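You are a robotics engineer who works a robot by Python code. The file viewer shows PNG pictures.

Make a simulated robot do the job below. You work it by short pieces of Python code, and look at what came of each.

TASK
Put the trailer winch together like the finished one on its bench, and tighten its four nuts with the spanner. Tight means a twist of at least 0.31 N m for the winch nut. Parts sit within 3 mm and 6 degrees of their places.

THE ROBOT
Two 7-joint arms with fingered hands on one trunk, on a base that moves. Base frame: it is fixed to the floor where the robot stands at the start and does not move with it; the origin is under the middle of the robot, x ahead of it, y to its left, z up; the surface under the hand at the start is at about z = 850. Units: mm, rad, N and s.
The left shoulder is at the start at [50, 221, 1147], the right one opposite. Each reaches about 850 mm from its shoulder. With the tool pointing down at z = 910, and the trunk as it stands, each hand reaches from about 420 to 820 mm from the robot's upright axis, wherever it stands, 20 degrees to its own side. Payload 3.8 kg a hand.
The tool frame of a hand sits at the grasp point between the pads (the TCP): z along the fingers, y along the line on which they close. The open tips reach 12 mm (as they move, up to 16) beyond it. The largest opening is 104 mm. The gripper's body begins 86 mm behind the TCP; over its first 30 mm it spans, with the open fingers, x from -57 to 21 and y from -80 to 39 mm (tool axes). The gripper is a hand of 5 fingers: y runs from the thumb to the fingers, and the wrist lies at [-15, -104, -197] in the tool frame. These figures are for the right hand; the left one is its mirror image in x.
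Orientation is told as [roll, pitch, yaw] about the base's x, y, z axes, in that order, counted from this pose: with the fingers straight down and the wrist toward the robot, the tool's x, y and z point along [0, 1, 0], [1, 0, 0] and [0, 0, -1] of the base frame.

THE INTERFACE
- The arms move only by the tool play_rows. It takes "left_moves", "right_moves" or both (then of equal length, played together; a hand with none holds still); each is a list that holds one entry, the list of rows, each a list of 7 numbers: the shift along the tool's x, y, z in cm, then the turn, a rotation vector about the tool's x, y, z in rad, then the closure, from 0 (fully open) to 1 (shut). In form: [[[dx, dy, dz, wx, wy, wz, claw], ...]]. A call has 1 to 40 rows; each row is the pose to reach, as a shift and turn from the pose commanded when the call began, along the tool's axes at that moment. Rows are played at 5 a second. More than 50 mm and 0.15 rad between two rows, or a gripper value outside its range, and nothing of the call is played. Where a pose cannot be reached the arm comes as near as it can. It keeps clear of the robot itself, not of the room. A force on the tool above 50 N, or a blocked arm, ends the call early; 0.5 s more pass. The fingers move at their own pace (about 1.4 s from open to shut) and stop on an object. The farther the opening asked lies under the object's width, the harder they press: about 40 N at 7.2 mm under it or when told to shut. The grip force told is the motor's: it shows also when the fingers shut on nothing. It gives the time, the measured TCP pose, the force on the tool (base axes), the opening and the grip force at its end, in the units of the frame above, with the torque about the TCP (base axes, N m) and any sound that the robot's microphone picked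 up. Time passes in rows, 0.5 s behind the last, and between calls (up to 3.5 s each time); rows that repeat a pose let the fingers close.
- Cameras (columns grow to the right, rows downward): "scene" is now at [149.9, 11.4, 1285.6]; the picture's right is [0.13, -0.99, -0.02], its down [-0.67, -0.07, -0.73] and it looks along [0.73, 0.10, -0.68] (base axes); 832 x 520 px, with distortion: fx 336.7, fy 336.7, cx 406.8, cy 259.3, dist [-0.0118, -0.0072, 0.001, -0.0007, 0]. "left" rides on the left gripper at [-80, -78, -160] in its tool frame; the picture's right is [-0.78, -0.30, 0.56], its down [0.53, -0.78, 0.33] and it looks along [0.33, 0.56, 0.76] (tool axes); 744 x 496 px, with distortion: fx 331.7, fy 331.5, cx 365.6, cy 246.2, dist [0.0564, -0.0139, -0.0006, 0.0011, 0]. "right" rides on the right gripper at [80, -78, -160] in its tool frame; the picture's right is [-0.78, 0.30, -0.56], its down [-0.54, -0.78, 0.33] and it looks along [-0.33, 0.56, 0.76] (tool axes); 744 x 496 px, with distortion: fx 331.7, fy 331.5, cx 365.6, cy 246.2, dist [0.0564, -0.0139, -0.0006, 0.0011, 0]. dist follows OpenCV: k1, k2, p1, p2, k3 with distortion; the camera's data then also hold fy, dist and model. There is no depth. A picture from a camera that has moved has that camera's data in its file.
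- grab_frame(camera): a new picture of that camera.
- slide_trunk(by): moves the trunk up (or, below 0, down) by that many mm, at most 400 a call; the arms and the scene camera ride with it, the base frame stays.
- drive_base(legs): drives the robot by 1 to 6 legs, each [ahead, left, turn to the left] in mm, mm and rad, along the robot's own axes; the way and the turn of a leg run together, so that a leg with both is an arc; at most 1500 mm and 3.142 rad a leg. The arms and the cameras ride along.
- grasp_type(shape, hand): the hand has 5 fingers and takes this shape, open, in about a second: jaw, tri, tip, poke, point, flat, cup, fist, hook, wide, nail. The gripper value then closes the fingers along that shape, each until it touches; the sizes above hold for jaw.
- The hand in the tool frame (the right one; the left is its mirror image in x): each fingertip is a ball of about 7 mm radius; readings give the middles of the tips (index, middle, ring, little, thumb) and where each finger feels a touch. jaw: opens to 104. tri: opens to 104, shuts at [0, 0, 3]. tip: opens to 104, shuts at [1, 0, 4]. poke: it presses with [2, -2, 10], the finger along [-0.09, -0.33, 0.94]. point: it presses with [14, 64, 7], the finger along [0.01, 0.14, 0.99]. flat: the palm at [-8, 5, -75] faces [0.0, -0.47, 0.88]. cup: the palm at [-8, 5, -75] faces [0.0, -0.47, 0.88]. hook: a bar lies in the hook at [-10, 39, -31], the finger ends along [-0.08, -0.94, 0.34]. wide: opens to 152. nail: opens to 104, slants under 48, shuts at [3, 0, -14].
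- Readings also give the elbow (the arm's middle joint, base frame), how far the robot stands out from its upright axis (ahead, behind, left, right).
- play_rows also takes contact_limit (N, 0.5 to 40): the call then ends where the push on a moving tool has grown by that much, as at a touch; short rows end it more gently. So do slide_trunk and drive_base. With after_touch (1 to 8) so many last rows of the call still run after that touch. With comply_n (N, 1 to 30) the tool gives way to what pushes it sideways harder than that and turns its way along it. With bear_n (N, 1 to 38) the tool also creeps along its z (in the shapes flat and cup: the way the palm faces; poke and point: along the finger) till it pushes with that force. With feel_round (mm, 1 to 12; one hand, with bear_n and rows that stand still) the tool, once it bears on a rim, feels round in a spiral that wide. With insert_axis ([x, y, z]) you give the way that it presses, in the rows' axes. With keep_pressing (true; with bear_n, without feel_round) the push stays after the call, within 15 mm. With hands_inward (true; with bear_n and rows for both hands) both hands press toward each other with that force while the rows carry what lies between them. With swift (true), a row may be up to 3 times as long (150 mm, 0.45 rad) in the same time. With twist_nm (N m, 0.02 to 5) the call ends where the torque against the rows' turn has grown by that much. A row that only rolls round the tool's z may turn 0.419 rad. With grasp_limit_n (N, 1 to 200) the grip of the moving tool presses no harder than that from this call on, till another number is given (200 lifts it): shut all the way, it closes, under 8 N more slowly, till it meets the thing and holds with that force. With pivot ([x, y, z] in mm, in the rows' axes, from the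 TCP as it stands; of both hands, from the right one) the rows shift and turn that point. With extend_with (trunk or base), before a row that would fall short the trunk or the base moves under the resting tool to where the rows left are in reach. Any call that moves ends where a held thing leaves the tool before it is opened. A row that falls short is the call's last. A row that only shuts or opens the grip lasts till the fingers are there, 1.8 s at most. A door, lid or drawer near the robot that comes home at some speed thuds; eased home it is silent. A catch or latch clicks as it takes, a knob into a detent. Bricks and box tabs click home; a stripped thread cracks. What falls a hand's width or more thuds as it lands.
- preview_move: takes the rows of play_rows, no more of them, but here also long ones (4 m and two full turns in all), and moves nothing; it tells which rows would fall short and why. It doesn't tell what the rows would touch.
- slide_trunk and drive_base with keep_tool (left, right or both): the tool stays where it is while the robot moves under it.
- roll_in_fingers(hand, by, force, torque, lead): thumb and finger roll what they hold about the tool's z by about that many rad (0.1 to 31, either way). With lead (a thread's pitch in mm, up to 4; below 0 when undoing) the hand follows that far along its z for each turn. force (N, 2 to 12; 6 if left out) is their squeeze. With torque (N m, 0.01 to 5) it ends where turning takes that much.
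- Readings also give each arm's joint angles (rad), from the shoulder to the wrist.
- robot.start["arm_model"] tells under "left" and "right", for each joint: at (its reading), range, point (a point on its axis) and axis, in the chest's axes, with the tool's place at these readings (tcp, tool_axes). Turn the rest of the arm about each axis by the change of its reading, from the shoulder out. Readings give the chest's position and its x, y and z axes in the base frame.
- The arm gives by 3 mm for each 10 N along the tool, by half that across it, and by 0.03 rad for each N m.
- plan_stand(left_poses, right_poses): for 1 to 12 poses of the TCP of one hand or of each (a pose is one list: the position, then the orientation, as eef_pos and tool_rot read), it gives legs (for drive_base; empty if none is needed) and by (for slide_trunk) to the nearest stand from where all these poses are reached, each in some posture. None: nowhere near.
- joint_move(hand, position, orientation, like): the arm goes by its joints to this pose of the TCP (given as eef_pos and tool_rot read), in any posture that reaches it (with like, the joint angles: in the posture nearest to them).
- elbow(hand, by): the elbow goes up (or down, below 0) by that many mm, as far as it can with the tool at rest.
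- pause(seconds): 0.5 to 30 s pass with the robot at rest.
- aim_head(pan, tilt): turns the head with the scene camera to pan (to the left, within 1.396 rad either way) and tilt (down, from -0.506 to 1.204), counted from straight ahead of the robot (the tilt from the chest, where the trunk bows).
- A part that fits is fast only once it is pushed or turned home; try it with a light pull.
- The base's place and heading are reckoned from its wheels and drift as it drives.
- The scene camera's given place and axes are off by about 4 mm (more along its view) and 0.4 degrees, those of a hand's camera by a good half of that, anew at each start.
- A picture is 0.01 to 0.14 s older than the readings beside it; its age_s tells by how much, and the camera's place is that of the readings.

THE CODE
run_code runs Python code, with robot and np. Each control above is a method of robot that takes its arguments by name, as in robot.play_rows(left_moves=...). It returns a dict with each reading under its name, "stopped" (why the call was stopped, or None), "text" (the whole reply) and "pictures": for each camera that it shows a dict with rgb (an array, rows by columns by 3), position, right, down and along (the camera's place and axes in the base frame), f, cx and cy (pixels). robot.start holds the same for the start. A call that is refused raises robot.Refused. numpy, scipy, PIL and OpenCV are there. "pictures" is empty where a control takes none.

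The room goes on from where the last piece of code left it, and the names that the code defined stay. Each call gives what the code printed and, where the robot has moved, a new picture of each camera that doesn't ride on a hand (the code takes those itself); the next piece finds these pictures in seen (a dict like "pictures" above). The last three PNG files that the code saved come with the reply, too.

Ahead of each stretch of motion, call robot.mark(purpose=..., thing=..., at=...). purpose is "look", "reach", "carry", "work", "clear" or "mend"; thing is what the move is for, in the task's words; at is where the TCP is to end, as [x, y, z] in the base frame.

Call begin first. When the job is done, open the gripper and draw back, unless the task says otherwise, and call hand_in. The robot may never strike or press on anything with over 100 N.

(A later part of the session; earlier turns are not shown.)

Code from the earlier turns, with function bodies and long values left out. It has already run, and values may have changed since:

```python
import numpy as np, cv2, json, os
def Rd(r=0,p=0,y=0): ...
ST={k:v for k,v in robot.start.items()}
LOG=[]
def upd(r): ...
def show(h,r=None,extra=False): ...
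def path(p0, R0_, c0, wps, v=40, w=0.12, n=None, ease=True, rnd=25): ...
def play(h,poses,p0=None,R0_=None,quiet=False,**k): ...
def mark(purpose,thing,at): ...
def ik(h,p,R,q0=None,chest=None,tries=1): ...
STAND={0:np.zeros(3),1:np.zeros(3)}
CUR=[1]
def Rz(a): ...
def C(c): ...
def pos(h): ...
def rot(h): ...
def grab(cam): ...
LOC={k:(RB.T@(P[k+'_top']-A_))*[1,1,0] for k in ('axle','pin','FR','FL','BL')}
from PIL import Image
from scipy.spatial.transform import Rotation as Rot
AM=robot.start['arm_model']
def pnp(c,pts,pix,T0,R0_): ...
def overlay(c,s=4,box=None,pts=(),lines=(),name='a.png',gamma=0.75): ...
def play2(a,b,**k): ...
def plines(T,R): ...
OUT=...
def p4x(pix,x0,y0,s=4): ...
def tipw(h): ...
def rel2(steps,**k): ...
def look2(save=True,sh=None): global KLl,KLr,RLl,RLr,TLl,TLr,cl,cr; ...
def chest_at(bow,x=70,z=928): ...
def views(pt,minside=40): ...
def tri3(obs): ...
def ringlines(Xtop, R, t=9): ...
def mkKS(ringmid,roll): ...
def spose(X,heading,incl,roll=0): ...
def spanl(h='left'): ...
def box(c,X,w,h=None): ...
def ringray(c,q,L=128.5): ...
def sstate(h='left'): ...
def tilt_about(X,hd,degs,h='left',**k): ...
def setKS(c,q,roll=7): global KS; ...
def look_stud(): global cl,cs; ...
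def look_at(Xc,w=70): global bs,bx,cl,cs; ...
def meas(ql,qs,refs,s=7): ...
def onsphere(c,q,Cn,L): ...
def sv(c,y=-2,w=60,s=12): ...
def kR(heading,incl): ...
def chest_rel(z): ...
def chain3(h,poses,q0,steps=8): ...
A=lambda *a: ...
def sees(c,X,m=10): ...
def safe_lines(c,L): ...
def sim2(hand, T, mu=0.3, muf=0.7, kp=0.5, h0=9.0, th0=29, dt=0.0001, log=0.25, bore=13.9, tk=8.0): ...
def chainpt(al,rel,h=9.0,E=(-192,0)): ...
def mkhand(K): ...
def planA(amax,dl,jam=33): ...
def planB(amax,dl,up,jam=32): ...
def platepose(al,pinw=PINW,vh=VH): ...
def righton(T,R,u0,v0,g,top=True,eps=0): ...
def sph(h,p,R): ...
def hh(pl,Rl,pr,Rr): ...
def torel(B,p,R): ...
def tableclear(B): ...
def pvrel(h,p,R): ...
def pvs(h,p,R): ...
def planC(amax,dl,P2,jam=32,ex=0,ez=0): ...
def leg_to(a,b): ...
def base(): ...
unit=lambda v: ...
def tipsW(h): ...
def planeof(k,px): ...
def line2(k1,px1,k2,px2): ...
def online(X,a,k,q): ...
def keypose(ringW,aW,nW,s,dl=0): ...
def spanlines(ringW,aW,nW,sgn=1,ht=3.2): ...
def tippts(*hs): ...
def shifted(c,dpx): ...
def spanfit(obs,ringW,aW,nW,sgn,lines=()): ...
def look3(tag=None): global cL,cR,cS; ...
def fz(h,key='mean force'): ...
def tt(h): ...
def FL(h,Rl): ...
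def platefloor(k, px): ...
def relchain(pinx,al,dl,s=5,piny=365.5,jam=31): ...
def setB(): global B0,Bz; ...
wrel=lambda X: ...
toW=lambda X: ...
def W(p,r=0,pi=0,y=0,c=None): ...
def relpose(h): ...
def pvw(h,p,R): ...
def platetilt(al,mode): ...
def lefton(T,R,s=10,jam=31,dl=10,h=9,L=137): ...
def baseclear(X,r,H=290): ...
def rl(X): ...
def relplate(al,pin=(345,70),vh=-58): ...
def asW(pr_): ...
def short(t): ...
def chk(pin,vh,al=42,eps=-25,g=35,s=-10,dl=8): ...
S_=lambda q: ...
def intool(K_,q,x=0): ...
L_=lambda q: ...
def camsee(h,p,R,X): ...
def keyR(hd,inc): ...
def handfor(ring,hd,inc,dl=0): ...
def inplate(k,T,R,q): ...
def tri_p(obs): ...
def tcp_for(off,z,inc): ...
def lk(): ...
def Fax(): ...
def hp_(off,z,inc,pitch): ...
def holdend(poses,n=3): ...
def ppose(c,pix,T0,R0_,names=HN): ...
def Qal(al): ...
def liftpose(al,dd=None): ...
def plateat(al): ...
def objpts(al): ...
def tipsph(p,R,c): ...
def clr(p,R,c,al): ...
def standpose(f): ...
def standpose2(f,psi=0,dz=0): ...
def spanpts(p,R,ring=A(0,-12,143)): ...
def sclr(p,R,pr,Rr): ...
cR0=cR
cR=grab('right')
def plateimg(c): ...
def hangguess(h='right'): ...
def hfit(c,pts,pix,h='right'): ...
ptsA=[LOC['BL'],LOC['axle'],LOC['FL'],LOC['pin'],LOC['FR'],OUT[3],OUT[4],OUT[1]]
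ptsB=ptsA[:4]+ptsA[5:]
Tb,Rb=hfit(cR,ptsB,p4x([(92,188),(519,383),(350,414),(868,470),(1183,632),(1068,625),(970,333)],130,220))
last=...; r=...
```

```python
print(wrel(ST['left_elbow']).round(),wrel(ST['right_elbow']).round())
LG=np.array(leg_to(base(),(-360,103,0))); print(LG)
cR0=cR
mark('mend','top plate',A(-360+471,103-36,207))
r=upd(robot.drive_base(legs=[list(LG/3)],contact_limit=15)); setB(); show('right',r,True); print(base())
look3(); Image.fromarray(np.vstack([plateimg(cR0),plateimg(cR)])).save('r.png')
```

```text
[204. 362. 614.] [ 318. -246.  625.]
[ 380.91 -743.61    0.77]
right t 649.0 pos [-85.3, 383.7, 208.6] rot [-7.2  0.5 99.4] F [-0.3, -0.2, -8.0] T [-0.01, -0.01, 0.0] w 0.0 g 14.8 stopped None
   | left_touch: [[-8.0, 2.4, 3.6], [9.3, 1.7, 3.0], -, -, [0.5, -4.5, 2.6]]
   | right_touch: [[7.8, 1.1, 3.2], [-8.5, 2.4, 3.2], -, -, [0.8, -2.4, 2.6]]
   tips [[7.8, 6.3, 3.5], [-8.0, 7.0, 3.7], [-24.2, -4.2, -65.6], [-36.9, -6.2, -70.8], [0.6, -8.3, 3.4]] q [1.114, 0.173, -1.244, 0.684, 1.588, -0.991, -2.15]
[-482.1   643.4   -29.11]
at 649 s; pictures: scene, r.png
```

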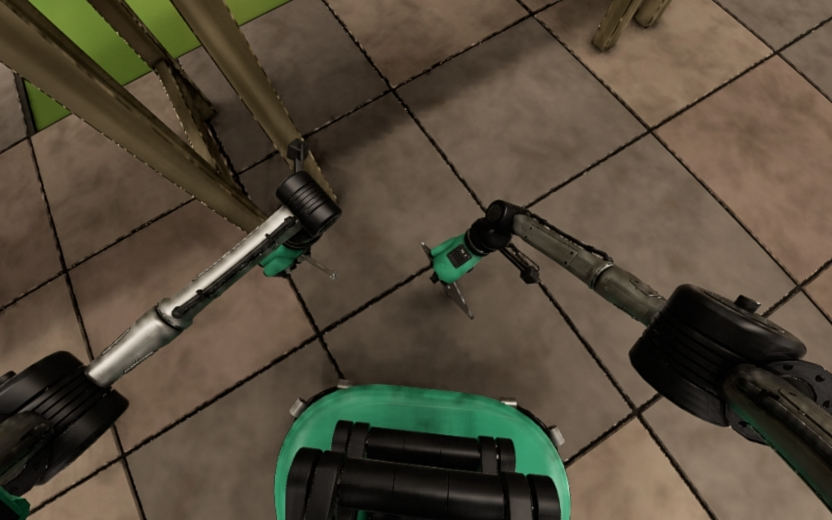

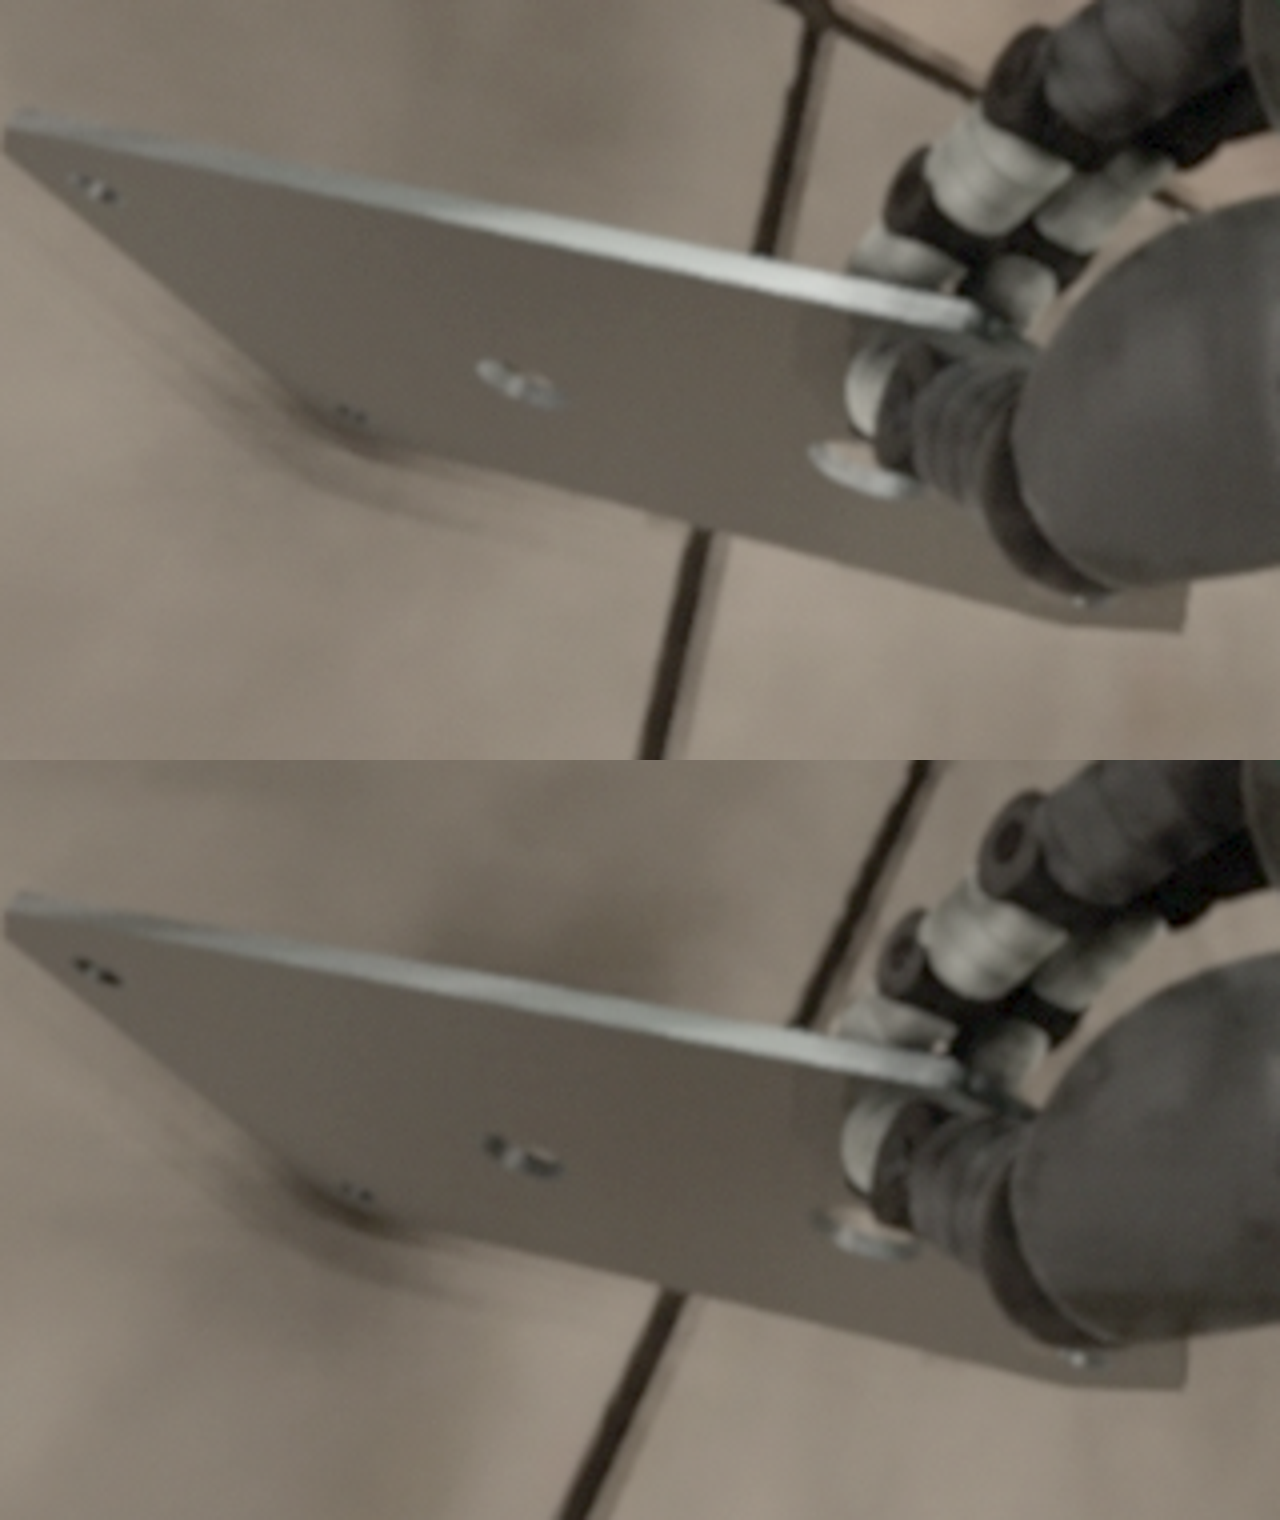

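```python
LG=np.array(leg_to(base(),(-360,103,0))); print(LG)
cR1=cR
r=upd(robot.drive_base(legs=[list(LG)],contact_limit=15)); setB(); show('right',r,True); print(base())
look3(); Image.fromarray(np.vstack([plateimg(cR1),plateimg(cR)])).save('r.png'); overlay(C(cL),2,None,name='l.png')
```

```text
[ 256.72 -497.71    0.51]
right t 660.5 pos [115.3, 66.0, 206.0] rot [ -7.2   0.5 128.8] F [-1.0, 0.4, -8.0] T [0.01, 0.01, 0.02] w 0.0 g 15.3 stopped None
   | left_touch: [[-8.2, 2.4, 4.0], [7.9, 2.2, 3.9], -, -, [-0.1, -4.3, 2.9]]
   | right_touch: [[9.4, 1.8, 4.7], [-9.1, 2.4, 3.2], -, -, [1.4, -1.4, 3.0]]
   tips [[8.8, 6.1, 4.8], [-7.9, 7.0, 3.3], [-24.2, -4.2, -65.6], [-36.9, -6.2, -70.8], [1.2, -7.6, 3.4]] q [1.112, 0.173, -1.244, 0.686, 1.588, -0.99, -2.15]
[-361.3   100.5     0.23]
at 661 s; pictures: scene, r.png, l.png
```

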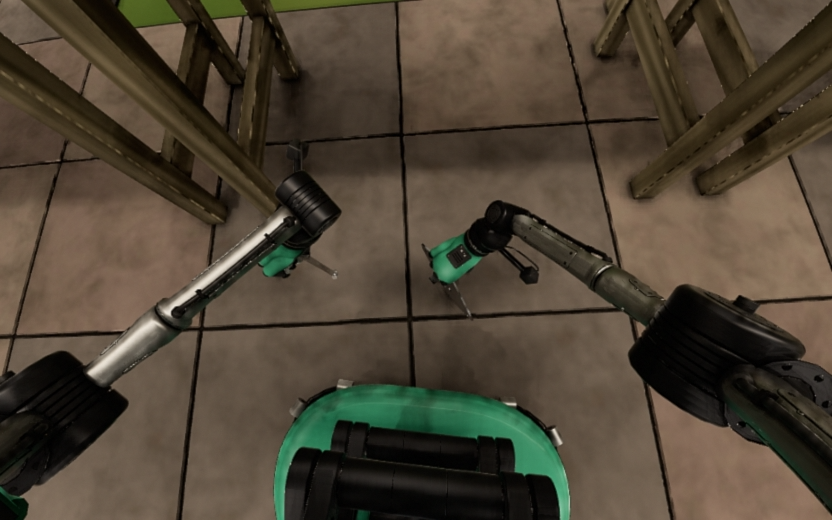

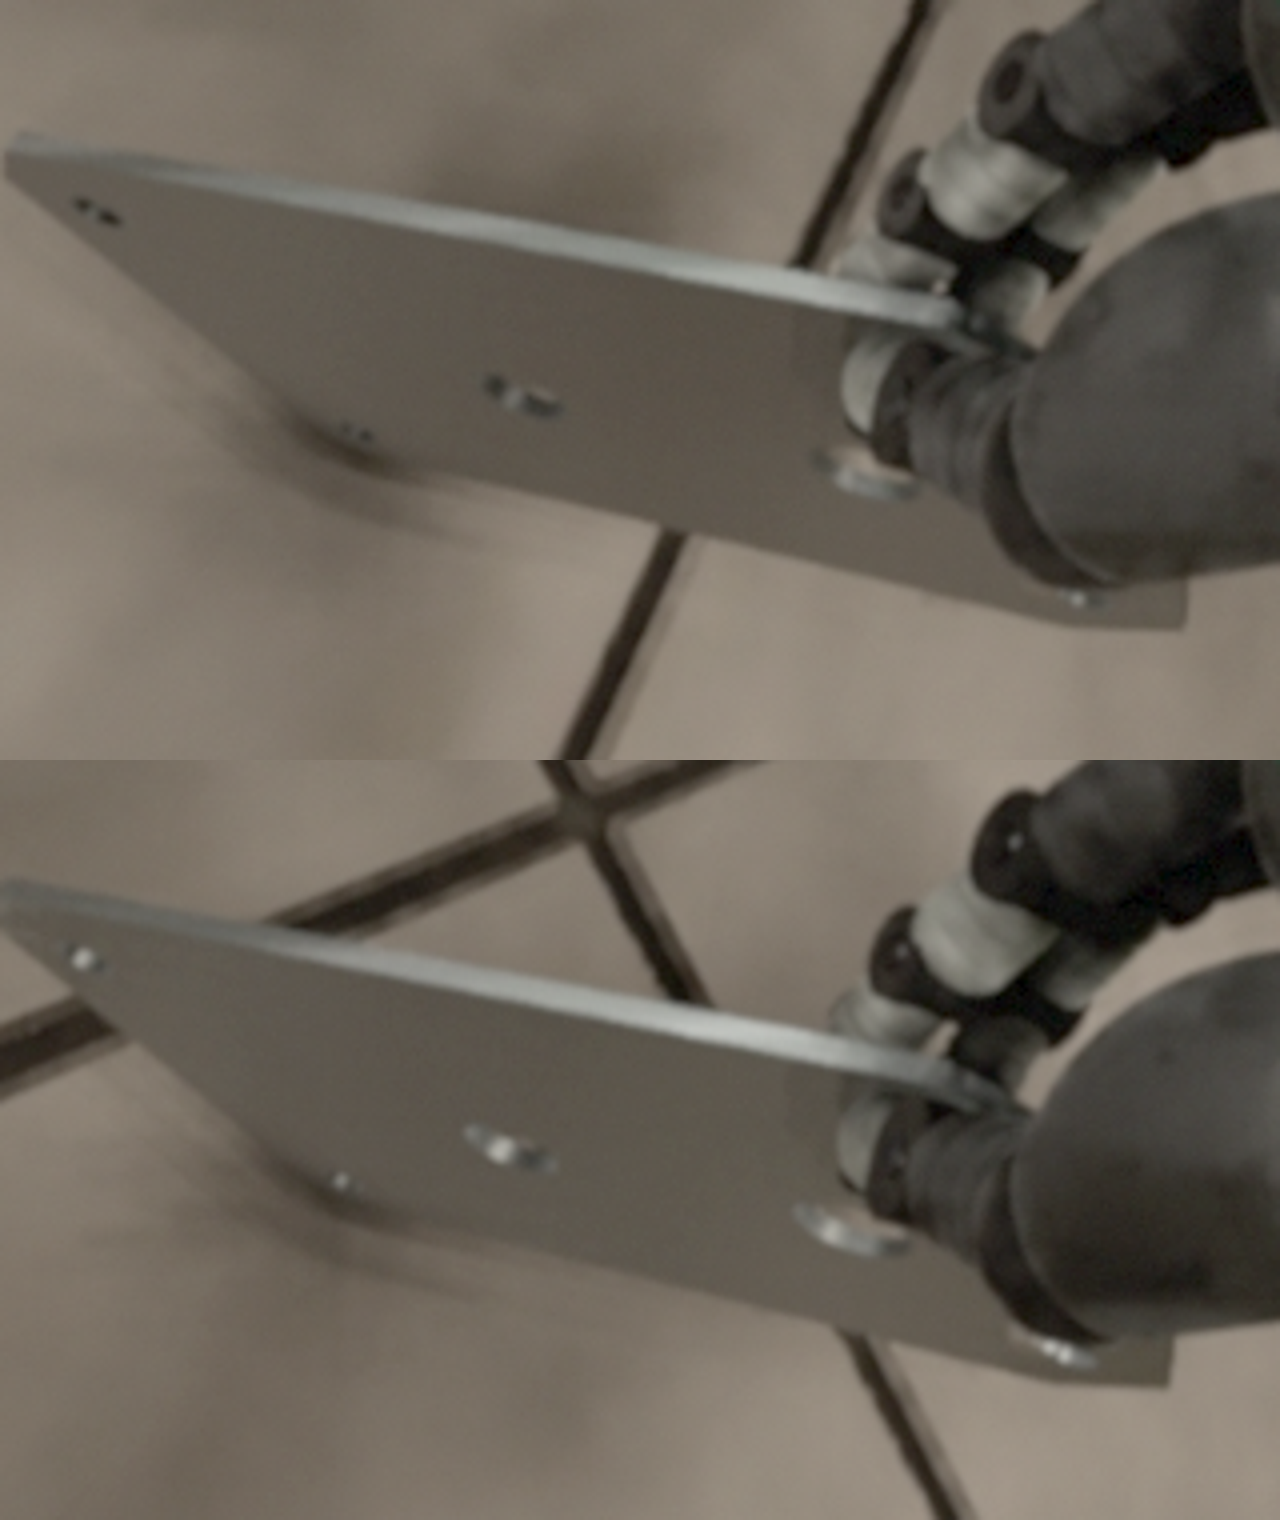

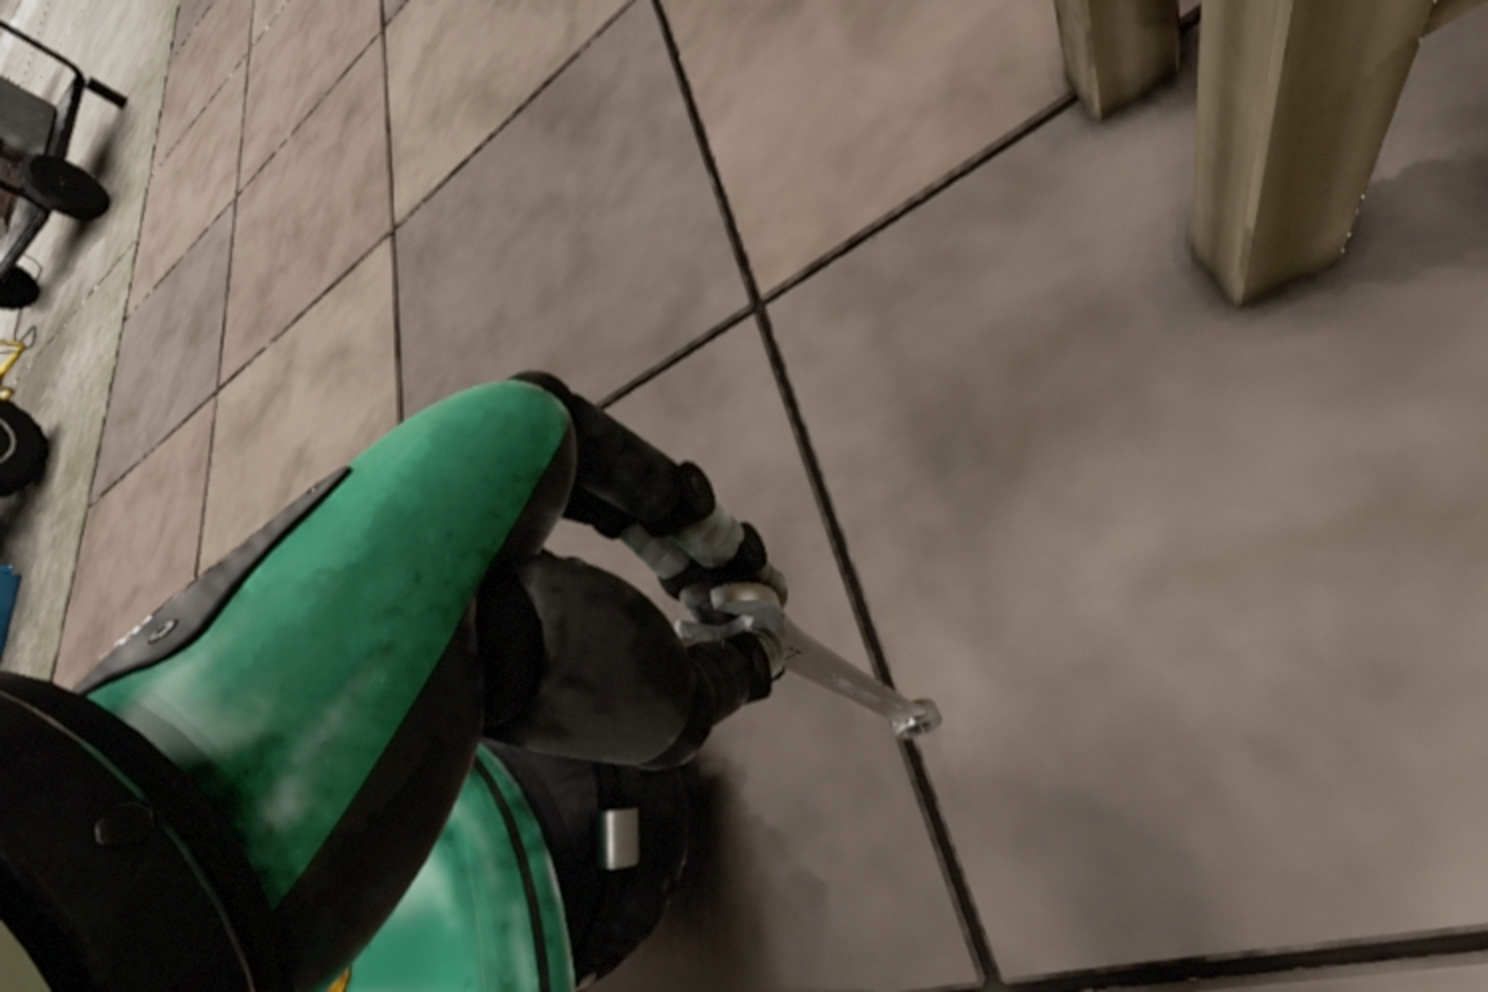

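```python
Tb,Rb=hfit(cR,ptsB,p4x([(84,199),(508,388),(341,422),(850,470),(1169,627),(1052,622),(945,333)],130,220))
print(((tipsW('right')-Tb)@Rb).round(1)[[0,1,4]], (Tb+(OUT-A(0,0,2))@Rb.T)[:,2].round(1))
overlay(C(cR),4,(120,220,450,410),lines=plines(Tb,Rb),pts=tippts('right'),name='r.png',gamma=0.6)
```

```text
res 1.17 pinch in plate [ 55.1 -88.4  -1.1] down in plate [-0.66  0.75 -0.02] hand y in plate [-0.01 -0.03 -1.  ]
[[ 59.5 -80.8  -7.5]
 [ 49.5 -94.3  -7.9]
 [ 55.7 -87.    6.5]] [ 90.8 215.4 223.6 165.7 135.6   3.5   3.3  76.3  90.8]
at 661 s; pictures: r.png
```

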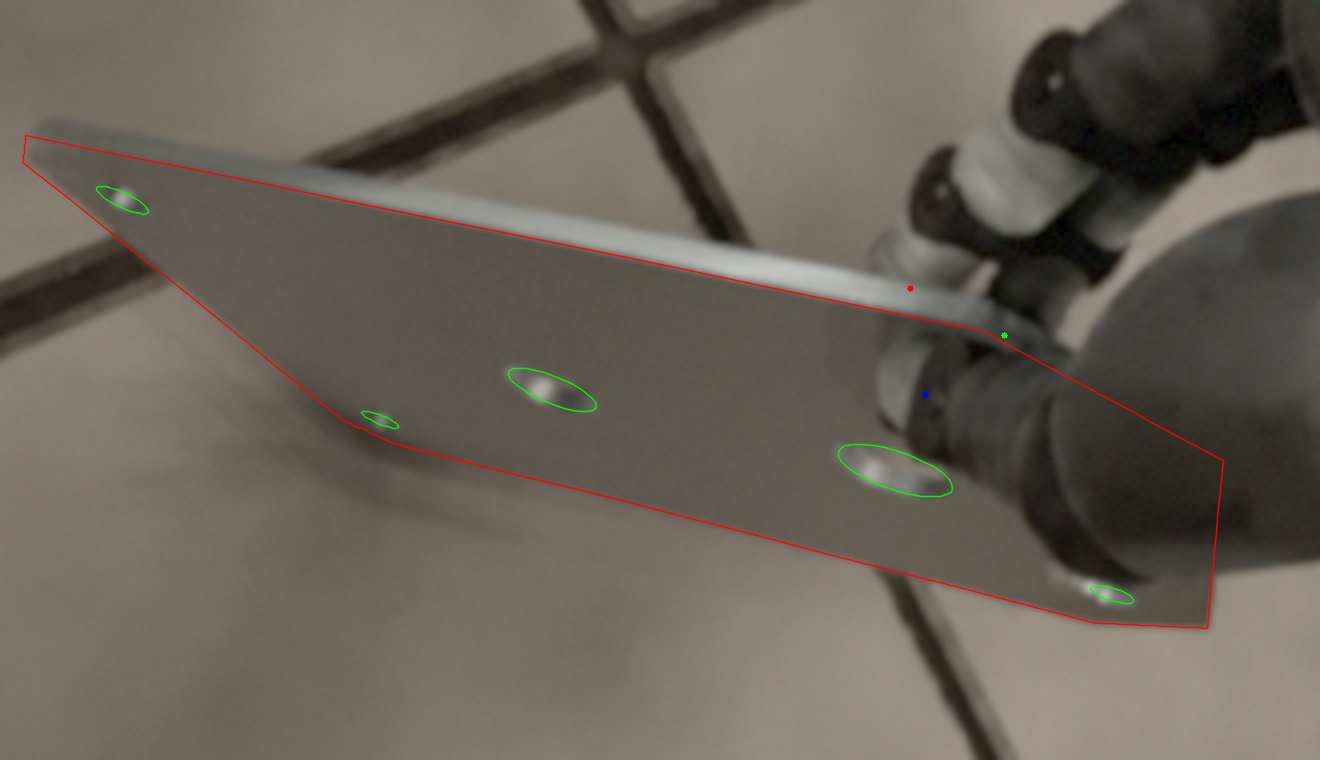

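```python
p=pos('right').copy(); Rg=rot('right').copy()
mark('mend','top plate',p-A(0,0,24))
play('right',[(p-A(0,0,2*i),Rg,1) for i in range(1,8)],contact_limit=5)
p=pos('right').copy()
play('right',[(p,Rg,1)]*2+[(p-A(0,0,2.5*i),Rg,1) for i in range(1,8)]+[(p-A(0,0,17.5),Rg,1)]*2,grasp_limit_n=6)
cR1=cR; look3(); Image.fromarray(np.vstack([plateimg(cR1),plateimg(cR)])).save('r.png')
```

```text
right t 661.8 pos [112.0, 68.0, 201.1] rot [ -7.2   0.5 128.8] F [1.6, 0.4, 0.0] T [0.02, 0.02, -0.05] w 0.0 g 15.4 stopped stopped in row 4 (right hand): the force on the tool changed by as much as was asked; the commanded pose now lies on the row's line, as far along as the tool got
   | left_touch: [[-8.2, 1.4, 4.1], [7.6, 1.7, 4.0], -, -, [0.2, -3.8, 4.0]]
   | right_touch: [[9.4, 1.0, 3.9], [-9.0, 1.7, 4.1], -, -, [1.2, -1.9, 2.9]]
   | right joints allow a turn about the tool's z of: [1.047, -0.175]
   | stopped in row 4 (right hand): the force on the tool changed by as much as was asked; the commanded pose now lies on the row's line, as far along as the tool got
right t 664.1 pos [111.9, 68.9, 183.2] rot [ -7.2   0.5 128.8] F [0.7, 2.1, 5.2] T [0.0, 0.01, -0.01] w 0.0 g 5.7 stopped None
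   | left_mean force: [-0.05, 0.21, 0.22]
   | left_touch: [[-7.5, 2.4, 3.4], [7.6, 2.1, 3.6], -, -, [-0.1, -3.3, 3.3]]
   | right_mean force: [1.04, 1.39, 4.41]
   | right_touch: [[8.5, 0.9, 3.8], [-9.6, 1.9, 3.6], -, -, [-0.1, -1.8, 2.4]]
   | right joints allow a turn about the tool's z of: [0.0, 0.0]
at 664 s; pictures: scene, r.png
```

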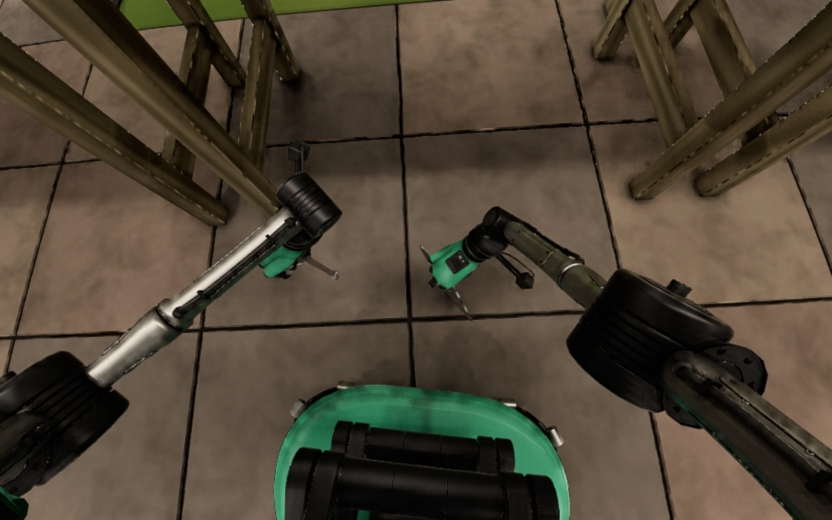

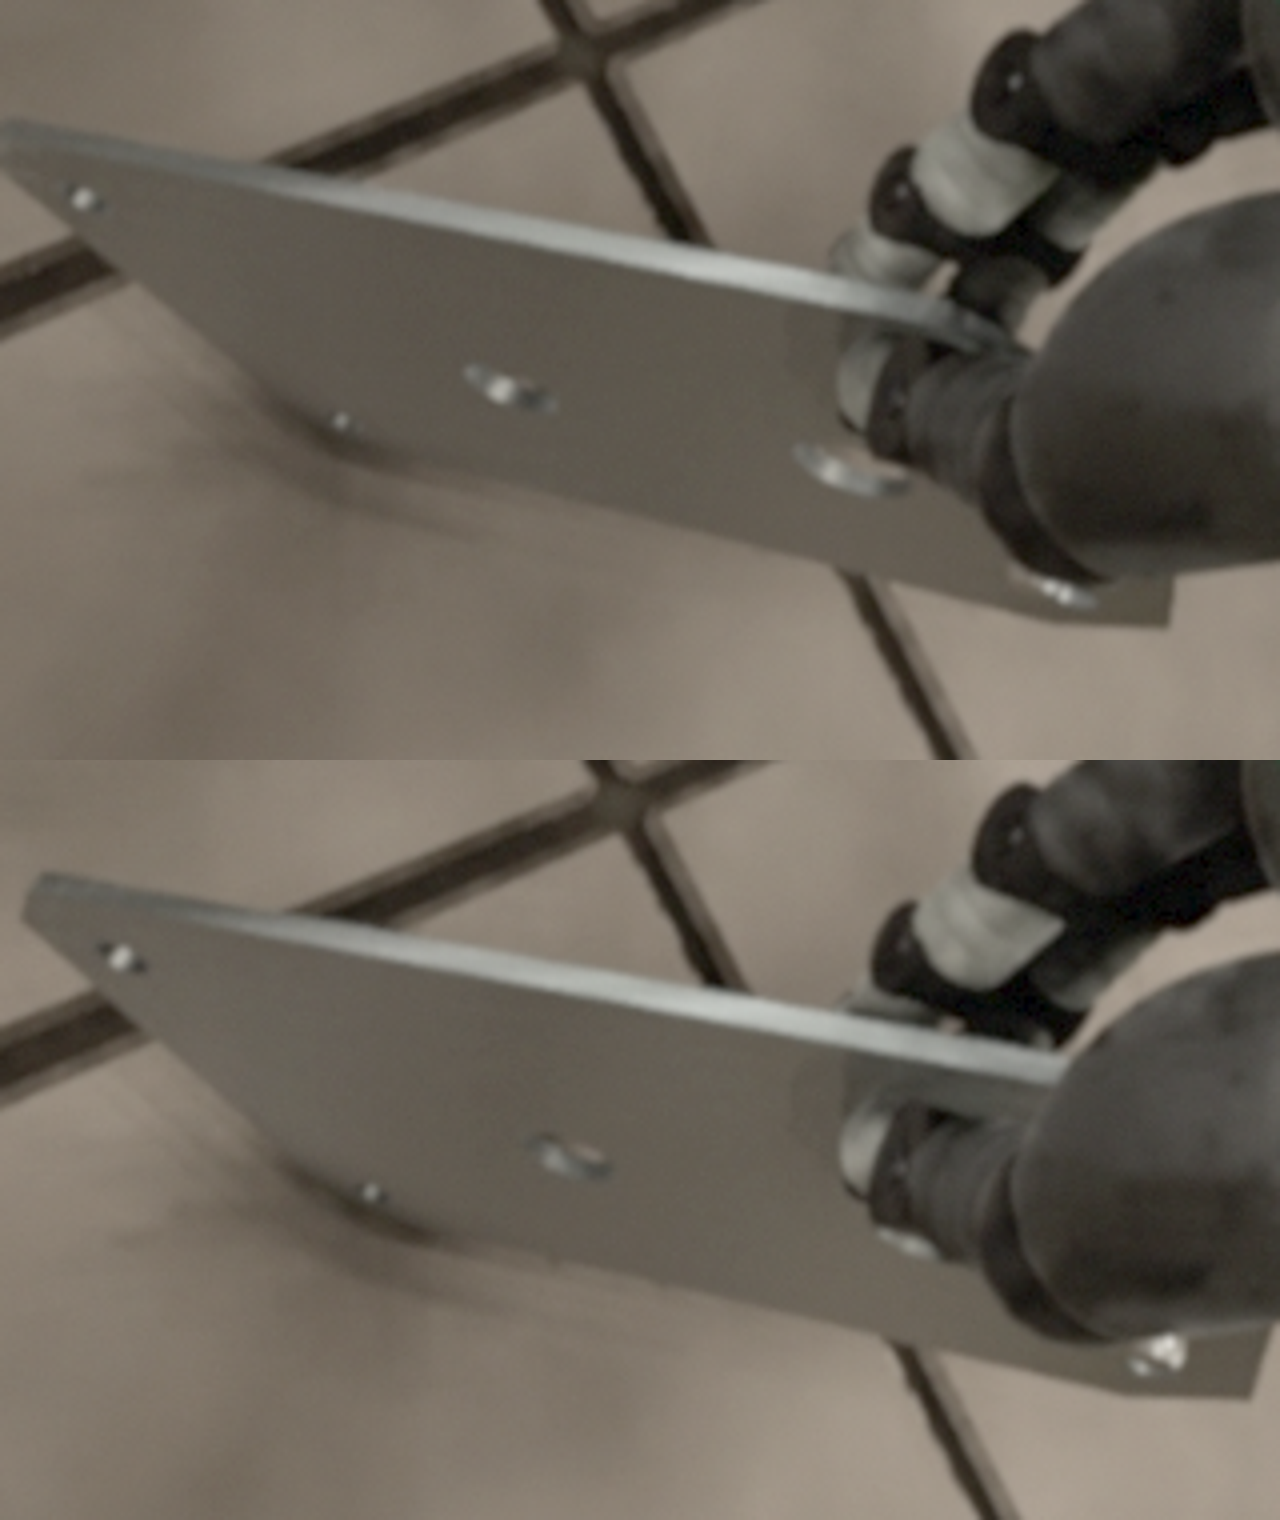

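```python
RG=np.array(AM['left']['range'])
def chestat(x,y,hd,z=1248):
    Z=Rz(np.radians(hd)); ca=Z@Rot.from_euler('y',0.05).as_matrix(); return A(x,y,0)+Z@A(-17,0,z),ca
def marg(q): return np.minimum(q-RG[:,0],RG[:,1]-q)
TF=A(577.1,97.5,961.5); RF=Rz(np.radians(7.2))
def handon(T,R,u0,v0,g,eps): return righton(T,R,u0,v0,g,True,eps)
def best(h,pr_,ch,n=14):
    S=[(marg(q).min(),q) for e,q in ik(h,*pr_,chest=ch,tries=n) if e<2]
    S.sort(key=lambda s:-s[0]); return S
import time; t0=time.time()
for st in [(0,103,0),(60,80,7),(60,-110,20),(80,-220,32)]:
  for z in (1248,1360):
    ch=chestat(*st,z)
    out=[]
    for h,a in(('right',(43,-75,40,-25)),('right',(3,-107,0,-25)),('left',(-51,36,220,-25)),('left',(-3,62,180,-25))):
        S=best(h,handon(TF,RF,*a),ch,8); out.append(round(S[0][0],2) if S else None)
    print(st,z,out)
print(time.time()-t0)
```

```text
(0, 103, 0) 1248 [None, np.float64(0.76), np.float64(0.65), np.float64(0.95)]
(0, 103, 0) 1360 [None, np.float64(0.49), np.float64(0.51), np.float64(0.87)]
(60, 80, 7) 1248 [np.float64(0.22), np.float64(0.85), np.float64(0.5), np.float64(0.95)]
(60, 80, 7) 1360 [None, np.float64(0.99), np.float64(0.46), np.float64(0.86)]
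(60, -110, 20) 1248 [np.float64(0.38), np.float64(0.87), np.float64(0.71), np.float64(0.76)]
(60, -110, 20) 1360 [None, np.float64(0.92), np.float64(0.86), np.float64(0.67)]
(80, -220, 32) 1248 [np.float64(0.62), np.float64(0.87), np.float64(0.8), None]
(80, -220, 32) 1360 [None, np.float64(1.06), np.float64(0.93), None]
51.307748556137085
at 664 s; pictures: none, as the robot has not moved
```

```python
GR=(44,-76,41); 
LINE=unit(RF@A(-np.sin(np.radians(41)),np.cos(np.radians(41)),0)); AXT=np.cross(A(0,0,1),LINE)   # turning about AXT by +a lowers the far end
def tiltplate(a,pinch):
    R=Rot.from_rotvec(AXT*np.radians(a)).as_matrix()@RF; return np.array(pinch,float)-R@A(GR[0],GR[1],-2),R
def follow(h,poses,q0,ch):
    q=q0; out=[]
    for p,R in poses:
        e,q=ik(h,p,R,q0=q,chest=ch); out.append((round(e,1),round(marg(q).min(),2),int(marg(q).argmin())+1))
    return out,q
def seqs(gl,hang=(470,-80,1180)):
    pm=TF+RF@A(GR[0],GR[1],-2)
    st=[(0,pm,-25),(0,pm+A(0,0,60),-25),(0,(pm+hang)/2*A(1,1,0)+A(0,0,1040),-25),(20,A(*hang[:2],1080),-18),(45,A(*hang[:2],1130),-5),(70,A(*hang[:2],1165),8),(90,hang,15)]
    r=[handon(*tiltplate(a,p),*GR,e) for a,p,e in st]
    l=[handon(*tiltplate(a,p),-51,36,gl,-25) for a,p,e in st]
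    return r,l
for st in [(70,-170,26)]:
  for z in (1200,1260):
    ch=chestat(*st,z)
    r,l=seqs(270)
    S=best('right',r[0],ch,8)
    for m,q in S[:2]:
        o,qe=follow('right',r,q,ch); print(z,'R',q.round(2),o,qe.round(2))
    for gl in (225,250,270):
        r,l=seqs(gl); S=best('left',l[0],ch,6)
        for m,q in S[:1]:
            o,qe=follow('left',l,q,ch); print(z,'L',gl,q.round(2),o,qe.round(2), 'low',sph('left',*l[-1])[0][:,2].min().round())
print(ST['left_joint angles'],ST['right_joint angles'])
```

```text
1200 R [ 1.63  0.28 -1.91  0.62 -0.8   1.44 -1.72] [(np.float64(0.0), np.float64(0.56), 6), (np.float64(0.0), np.float64(0.49), 6), (np.float64(0.0), np.float64(0.64), 3), (np.float64(0.0), np.float64(0.61), 4), (np.float64(0.0), np.float64(0.45), 6), (np.float64(0.0), np.float64(0.31), 6), (np.float64(0.0), np.float64(0.29), 6)] [ 2.58  0.48 -2.05  1.8  -1.06  1.71 -0.9 ]
1200 R [ 1.55  0.29 -1.66  0.62 -1.03  1.5  -1.68] [(np.float64(0.0), np.float64(0.51), 6), (np.float64(0.0), np.float64(0.43), 6), (np.float64(0.0), np.float64(0.57), 6), (np.float64(0.0), np.float64(0.49), 6), (np.float64(0.0), np.float64(0.31), 6), (np.float64(0.0), np.float64(0.29), 6), (np.float64(0.0), np.float64(0.29), 6)] [ 2.58  0.48 -2.05  1.8  -1.06  1.71 -0.9 ]
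1200 L 225 [ 1.71  0.83 -1.85  1.74 -1.41  0.87 -0.27] [(np.float64(0.0), np.float64(0.71), 3), (np.float64(0.0), np.float64(0.75), 4), (np.float64(0.0), np.float64(0.36), 4), (np.float64(11.1), np.float64(0.0), 4), (np.float64(0.0), np.float64(0.08), 4), (np.float64(0.0), np.float64(0.32), 5), (np.float64(0.0), np.float64(0.3), 5)] [ 0.52  0.53 -1.23  1.74 -2.56 -0.63  0.13] low 897.0
1200 L 250 [ 0.96  0.71 -0.97  1.9  -2.14  1.36  0.3 ] [(np.float64(0.0), np.float64(0.61), 4), (np.float64(0.0), np.float64(0.52), 6), (np.float64(0.0), np.float64(0.24), 4), (np.float64(43.7), np.float64(0.0), 4), (np.float64(16.6), np.float64(0.0), 4), (np.float64(0.0), np.float64(0.25), 4), (np.float64(0.0), np.float64(0.28), 2)] [-0.27 -0.12 -0.46  1.91 -1.2   0.61 -1.48] low 894.0
1200 L 270 [ 1.28  0.72 -1.37  1.93  0.95 -1.32 -2.25] [(np.float64(0.0), np.float64(0.58), 4), (np.float64(0.0), np.float64(0.56), 4), (np.float64(0.0), np.float64(0.23), 4), (np.float64(45.1), np.float64(0.0), 4), (np.float64(35.4), np.float64(0.0), 4), (np.float64(0.0), np.float64(0.14), 4), (np.float64(0.0), np.float64(0.38), 3)] [ 1.4   0.38 -2.19  2.06 -1.08 -1.32 -0.03] low 897.0
1260 R [ 1.47  0.2  -1.78  0.45 -0.93  1.43 -1.8 ] [(np.float64(0.0), np.float64(0.42), 4), (np.float64(0.0), np.float64(0.54), 6), (np.float64(0.0), np.float64(0.71), 6), (np.float64(0.0), np.float64(0.57), 4), (np.float64(0.0), np.float64(0.48), 6), (np.float64(0.0), np.float64(0.33), 6), (np.float64(0.0), np.float64(0.3), 6)] [ 2.37  0.55 -1.95  1.91 -1.23  1.71 -0.76]
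1260 R [ 1.43  0.21 -1.57  0.45 -1.13  1.47 -1.78] [(np.float64(0.0), np.float64(0.42), 4), (np.float64(0.0), np.float64(0.49), 6), (np.float64(0.0), np.float64(0.62), 6), (np.float64(0.0), np.float64(0.54), 6), (np.float64(0.0), np.float64(0.35), 6), (np.float64(0.0), np.float64(0.29), 6), (np.float64(0.0), np.float64(0.29), 6)] [ 2.36  0.55 -1.95  1.91 -1.23  1.71 -0.76]
1260 L 225 [ 0.93  0.74 -1.01  1.69 -1.9   1.21 -0.35] [(np.float64(0.0), np.float64(0.8), 6), (np.float64(0.0), np.float64(0.69), 6), (np.float64(0.0), np.float64(0.37), 4), (np.float64(0.0), np.float64(0.02), 4), (np.float64(0.0), np.float64(0.21), 4), (np.float64(0.0), np.float64(0.49), 5), (np.float64(0.0), np.float64(0.4), 5)] [ 0.61  0.48 -1.43  1.54 -2.47 -0.83  0.07] low 897.0
1260 L 250 [ 0.84  0.7  -0.99  1.85 -2.24  1.26  0.26] [(np.float64(0.0), np.float64(0.62), 5), (np.float64(0.0), np.float64(0.61), 4), (np.float64(0.0), np.float64(0.25), 4), (np.float64(27.1), np.float64(0.0), 4), (np.float64(0.0), np.float64(0.07), 4), (np.float64(0.0), np.float64(0.3), 2), (np.float64(0.0), np.float64(0.28), 2)] [-0.25 -0.12 -0.42  1.72 -1.01  0.72 -1.71] low 894.0
1260 L 270 [ 1.34  0.71 -1.6   1.87  0.9  -1.14 -2.17] [(np.float64(0.0), np.float64(0.64), 4), (np.float64(0.0), np.float64(0.58), 4), (np.float64(0.0), np.float64(0.24), 4), (np.float64(32.0), np.float64(0.0), 4), (np.float64(1.9), np.float64(0.0), 4), (np.float64(0.0), np.float64(0.29), 4), (np.float64(0.0), np.float64(0.42), 3)] [ 1.19  0.38 -2.14  1.88 -1.26 -1.26  0.02] low 897.0
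[0.644, 0.567, -0.691, 1.815, 0.18, -1.974, 2.492] [1.141, -0.038, -1.183, 0.262, 1.655, -0.993, -2.407]
at 664 s; pictures: none, as the robot has not moved
```

```python
print(relpose('left'),relpose('right'))
wr=[asW((A(465,-60,300),Rd(-5,0,115))),asW((A(450,-150,480),Rd(0,0,75))),asW((A(440,-190,660),Rd(0,0,35)))]
wl=[asW((A(440,250,450),Rd(0,5,80))),asW((A(430,260,550),Rd(0,5,45))),asW((A(430,260,660),Rd(0,3,15)))]
a=path(pos('left'),rot('left'),1,[(*w,1) for w in wl],n=28,v=20,w=0.08); b=path(pos('right'),rot('right'),1,[(*w,1) for w in wr],n=28,v=20,w=0.08)
print(play2(a,b,dry=True)[:400])
ch=chestat(-361,100,0,1230); 
for h,w in(('right',wr[-1]),('left',wl[-1])):
    for dz in (340,440): print(h,[(round(m,2),q.round(2)) for m,q in best(h,(w[0]+A(0,0,dz),w[1]),ch,5)[:1]])
```

```text
(array([451.8, 243.2, 367.4]), array([  0.1,   5.4, 105.5])) (array([473.1, -33.5, 183.2]), array([ -7.2,   0.5, 128.6]))
left hand would fall short: row 17, 18, 19, 20, 21, 22, 23, 24, 25, 26, 27, 28 (row 17: joint 4 at its end (1 is at the shoulder); short by 8.0 mm and 0.052 rad; the last pose is in reach with the trunk moved by 100.0 mm; with extend_with the robot looks for a place from which the rows are in reach)
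right hand would fall short: row 24, 25, 26, 27, 28 (row 24: joint 4 at its end (1 is at the should
right [(np.float64(0.35), array([ 0.77,  1.17, -0.73,  2.16,  1.19, -1.13,  0.25]))]
right [(np.float64(0.37), array([ 1.13,  1.17, -0.8 ,  2.14,  1.4 , -1.3 ,  0.27]))]
left [(np.float64(0.23), array([-0.42,  2.3 ,  0.23,  2.28,  1.13, -0.8 ,  1.64]))]
left [(np.float64(0.26), array([-0.16,  2.24,  0.3 ,  2.25, -1.64,  0.96, -1.83]))]
at 664 s; pictures: scene
```

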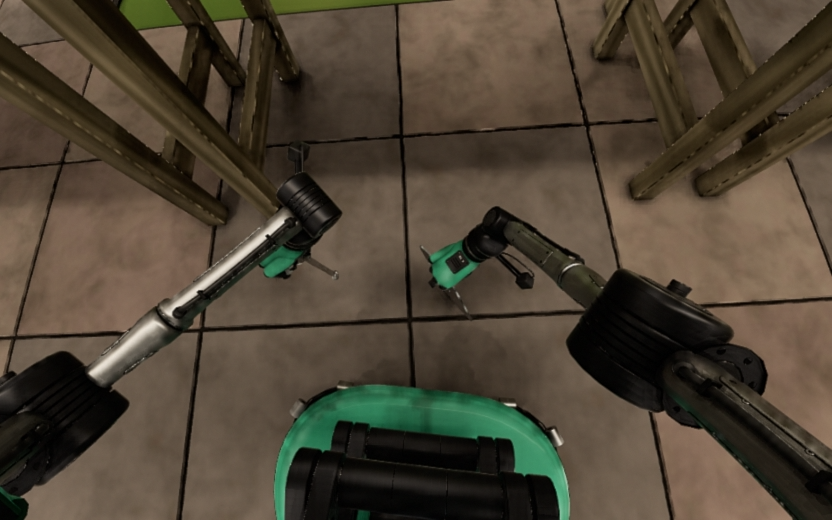

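```python
wr=[asW((A(472,-55,290),Rd(-6,0,118))),asW((A(485,-110,430),Rd(-3,0,85))),asW((A(495,-140,570),Rd(0,0,45)))]
wl=[asW((A(470,250,420),Rd(0,5,80))),asW((A(500,260,500),Rd(0,4,25)))]
a=path(pos('left'),rot('left'),1,[(*w,1) for w in wl],n=24,v=20,w=0.08); b=path(pos('right'),rot('right'),1,[(*w,1) for w in wr],n=24,v=20,w=0.08)
print(play2(a,b,dry=True)[:400])
ch=chestat(-361,100,0,1230); 
for h,w in(('right',wr[-1]),('left',wl[-1])):
    for dz in (340,530): print(h,[(round(m,2),q.round(2)) for m,q in best(h,(w[0]+A(0,0,dz),w[1]),ch,5)[:1]])
print(sph('left',*wl[-1])[0][:,0].max(),sph('right',*wr[-1])[0][:,0].max())
```

```text
every row is in reach
left fingertips at the last pose, as now bent (base frame): [[147.0, 358.0, 493.0], [140.0, 374.0, 493.0], [127.0, 386.0, 563.0], [121.0, 396.0, 568.0], [129.0, 359.0, 495.0]]
right fingertips at the last pose, as now bent (base frame): [[133.0, -27.0, 564.0], [146.0, -39.0, 564.0], [150.0, -58.0, 634.0], [157.0, -68.0, 639.0], [129.0, -44.0, 565.0]]
right [(np.float64(0.69), array([ 0.51,  0.62, -0.49,  1.82,  0.91, -1.27, -0.21]))]
right [(np.float64(0.62), array([ 1.16,  0.86, -0.81,  1.88,  1.34, -1.39,  0.07]))]
left [(np.float64(0.69), array([ 0.65,  0.91, -0.92,  1.81,  0.46, -1.32,  1.25]))]
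left [(np.float64(0.29), array([ 0.93,  0.95, -0.74,  1.99,  0.75, -1.71,  1.13]))]
174.0384035014967 187.33104913117003
at 664 s; pictures: scene
```

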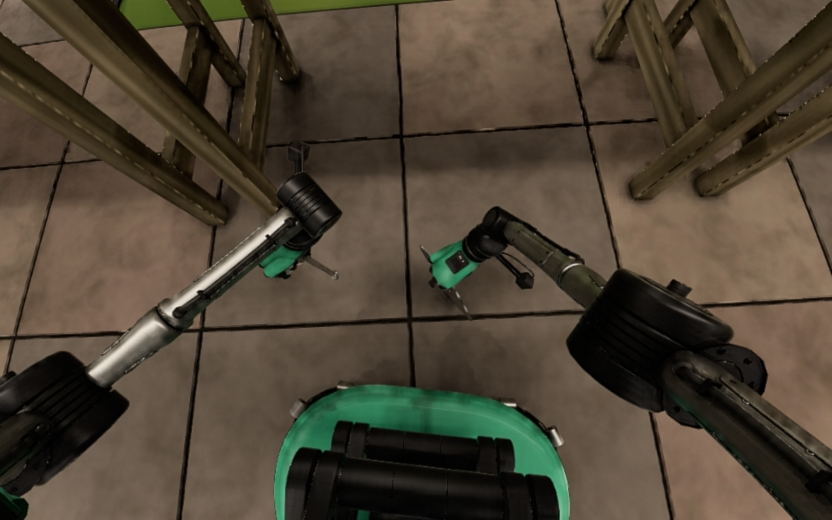

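```python
mark('mend','top plate',wr[-1][0]+A(0,0,340))
p=pos('right').copy(); Rg=rot('right').copy()
play('right',[(p+A(0,0,1),Rg,1)]*3,grasp_limit_n=16)
if ST['right_gripper_force']>14:
    a=path(pos('left'),rot('left'),1,[(*w,1) for w in wl],n=22,v=20,w=0.08); a=[(pos('left'),rot('left'),1)]*3+a
    p=pos('right').copy(); Rg=rot('right').copy()
    b=[(p+A(0,0,z),Rg,1) for z in (2,5,10)]+path(p+A(0,0,10),Rg,1,[(*w,1) for w in wr],n=22,v=20,w=0.08)
    r=play2(a,b)
    cR1=cR; cR=grab('right'); Image.fromarray(np.vstack([plateimg(cR1),plateimg(cR)])).save('r.png')
    print(ST['right_joint angles'],ST['left_joint angles'])
```

```text
right t 667.1 pos [112.1, 69.0, 182.9] rot [ -7.1   0.2 128.7] F [1.0, 0.8, 1.3] T [0.0, -0.02, 0.0] w 1.3 g 16.6 stopped None
   | left_mean force: [0.07, 0.04, 0.12]
   | left_touch: [[-8.9, 1.8, 4.1], [8.6, 2.7, 4.2], -, -, [-0.8, -4.1, 2.5]]
   | right_mean force: [1.01, 1.17, 0.7]
   | right_touch: [[9.3, 2.5, 4.6], [-9.4, 1.8, 2.7], -, -, [-0.5, -1.6, 2.7]]
   | right joints allow a turn about the tool's z of: [1.222, 0.0]
left t 673.3 pos [138.0, 362.4, 497.3] rot [-0.4  4.3 25.1] F [-0.6, 0.2, -1.6] T [0.01, 0.0, -0.02] w 1.6 g 10.9 stopped None
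   | left_touch: [[-8.9, 2.3, 3.7], [8.3, 2.0, 3.9], -, -, [0.3, -3.3, 3.2]]
   | right_touch: [[7.7, 1.0, 4.1], [-8.5, 2.7, 3.2], -, -, [0.4, -1.9, 3.3]]
   | left joints allow a turn about the tool's z of: [4.189, -1.571]
   | right joints allow a turn about the tool's z of: [1.222, -3.491]
right t 673.3 pos [134.5, -35.7, 570.1] rot [ 0.   0.2 45.3] F [0.4, 0.0, -7.9] T [-0.02, 0.0, 0.02] w 0.0 g 15.7 stopped None
   | left_touch: [[-8.9, 2.3, 3.7], [8.3, 2.0, 3.9], -, -, [0.3, -3.3, 3.2]]
   | right_touch: [[7.7, 1.0, 4.1], [-8.5, 2.7, 3.2], -, -, [0.4, -1.9, 3.3]]
   | left joints allow a turn about the tool's z of: [4.189, -1.571]
   | right joints allow a turn about the tool's z of: [1.222, -3.491]
[0.984, 1.168, -0.749, 2.349, 0.983, -1.012, 0.239] [0.738, 1.211, -0.728, 2.313, 0.393, -1.372, 1.471]
at 673 s; pictures: scene, r.png
```

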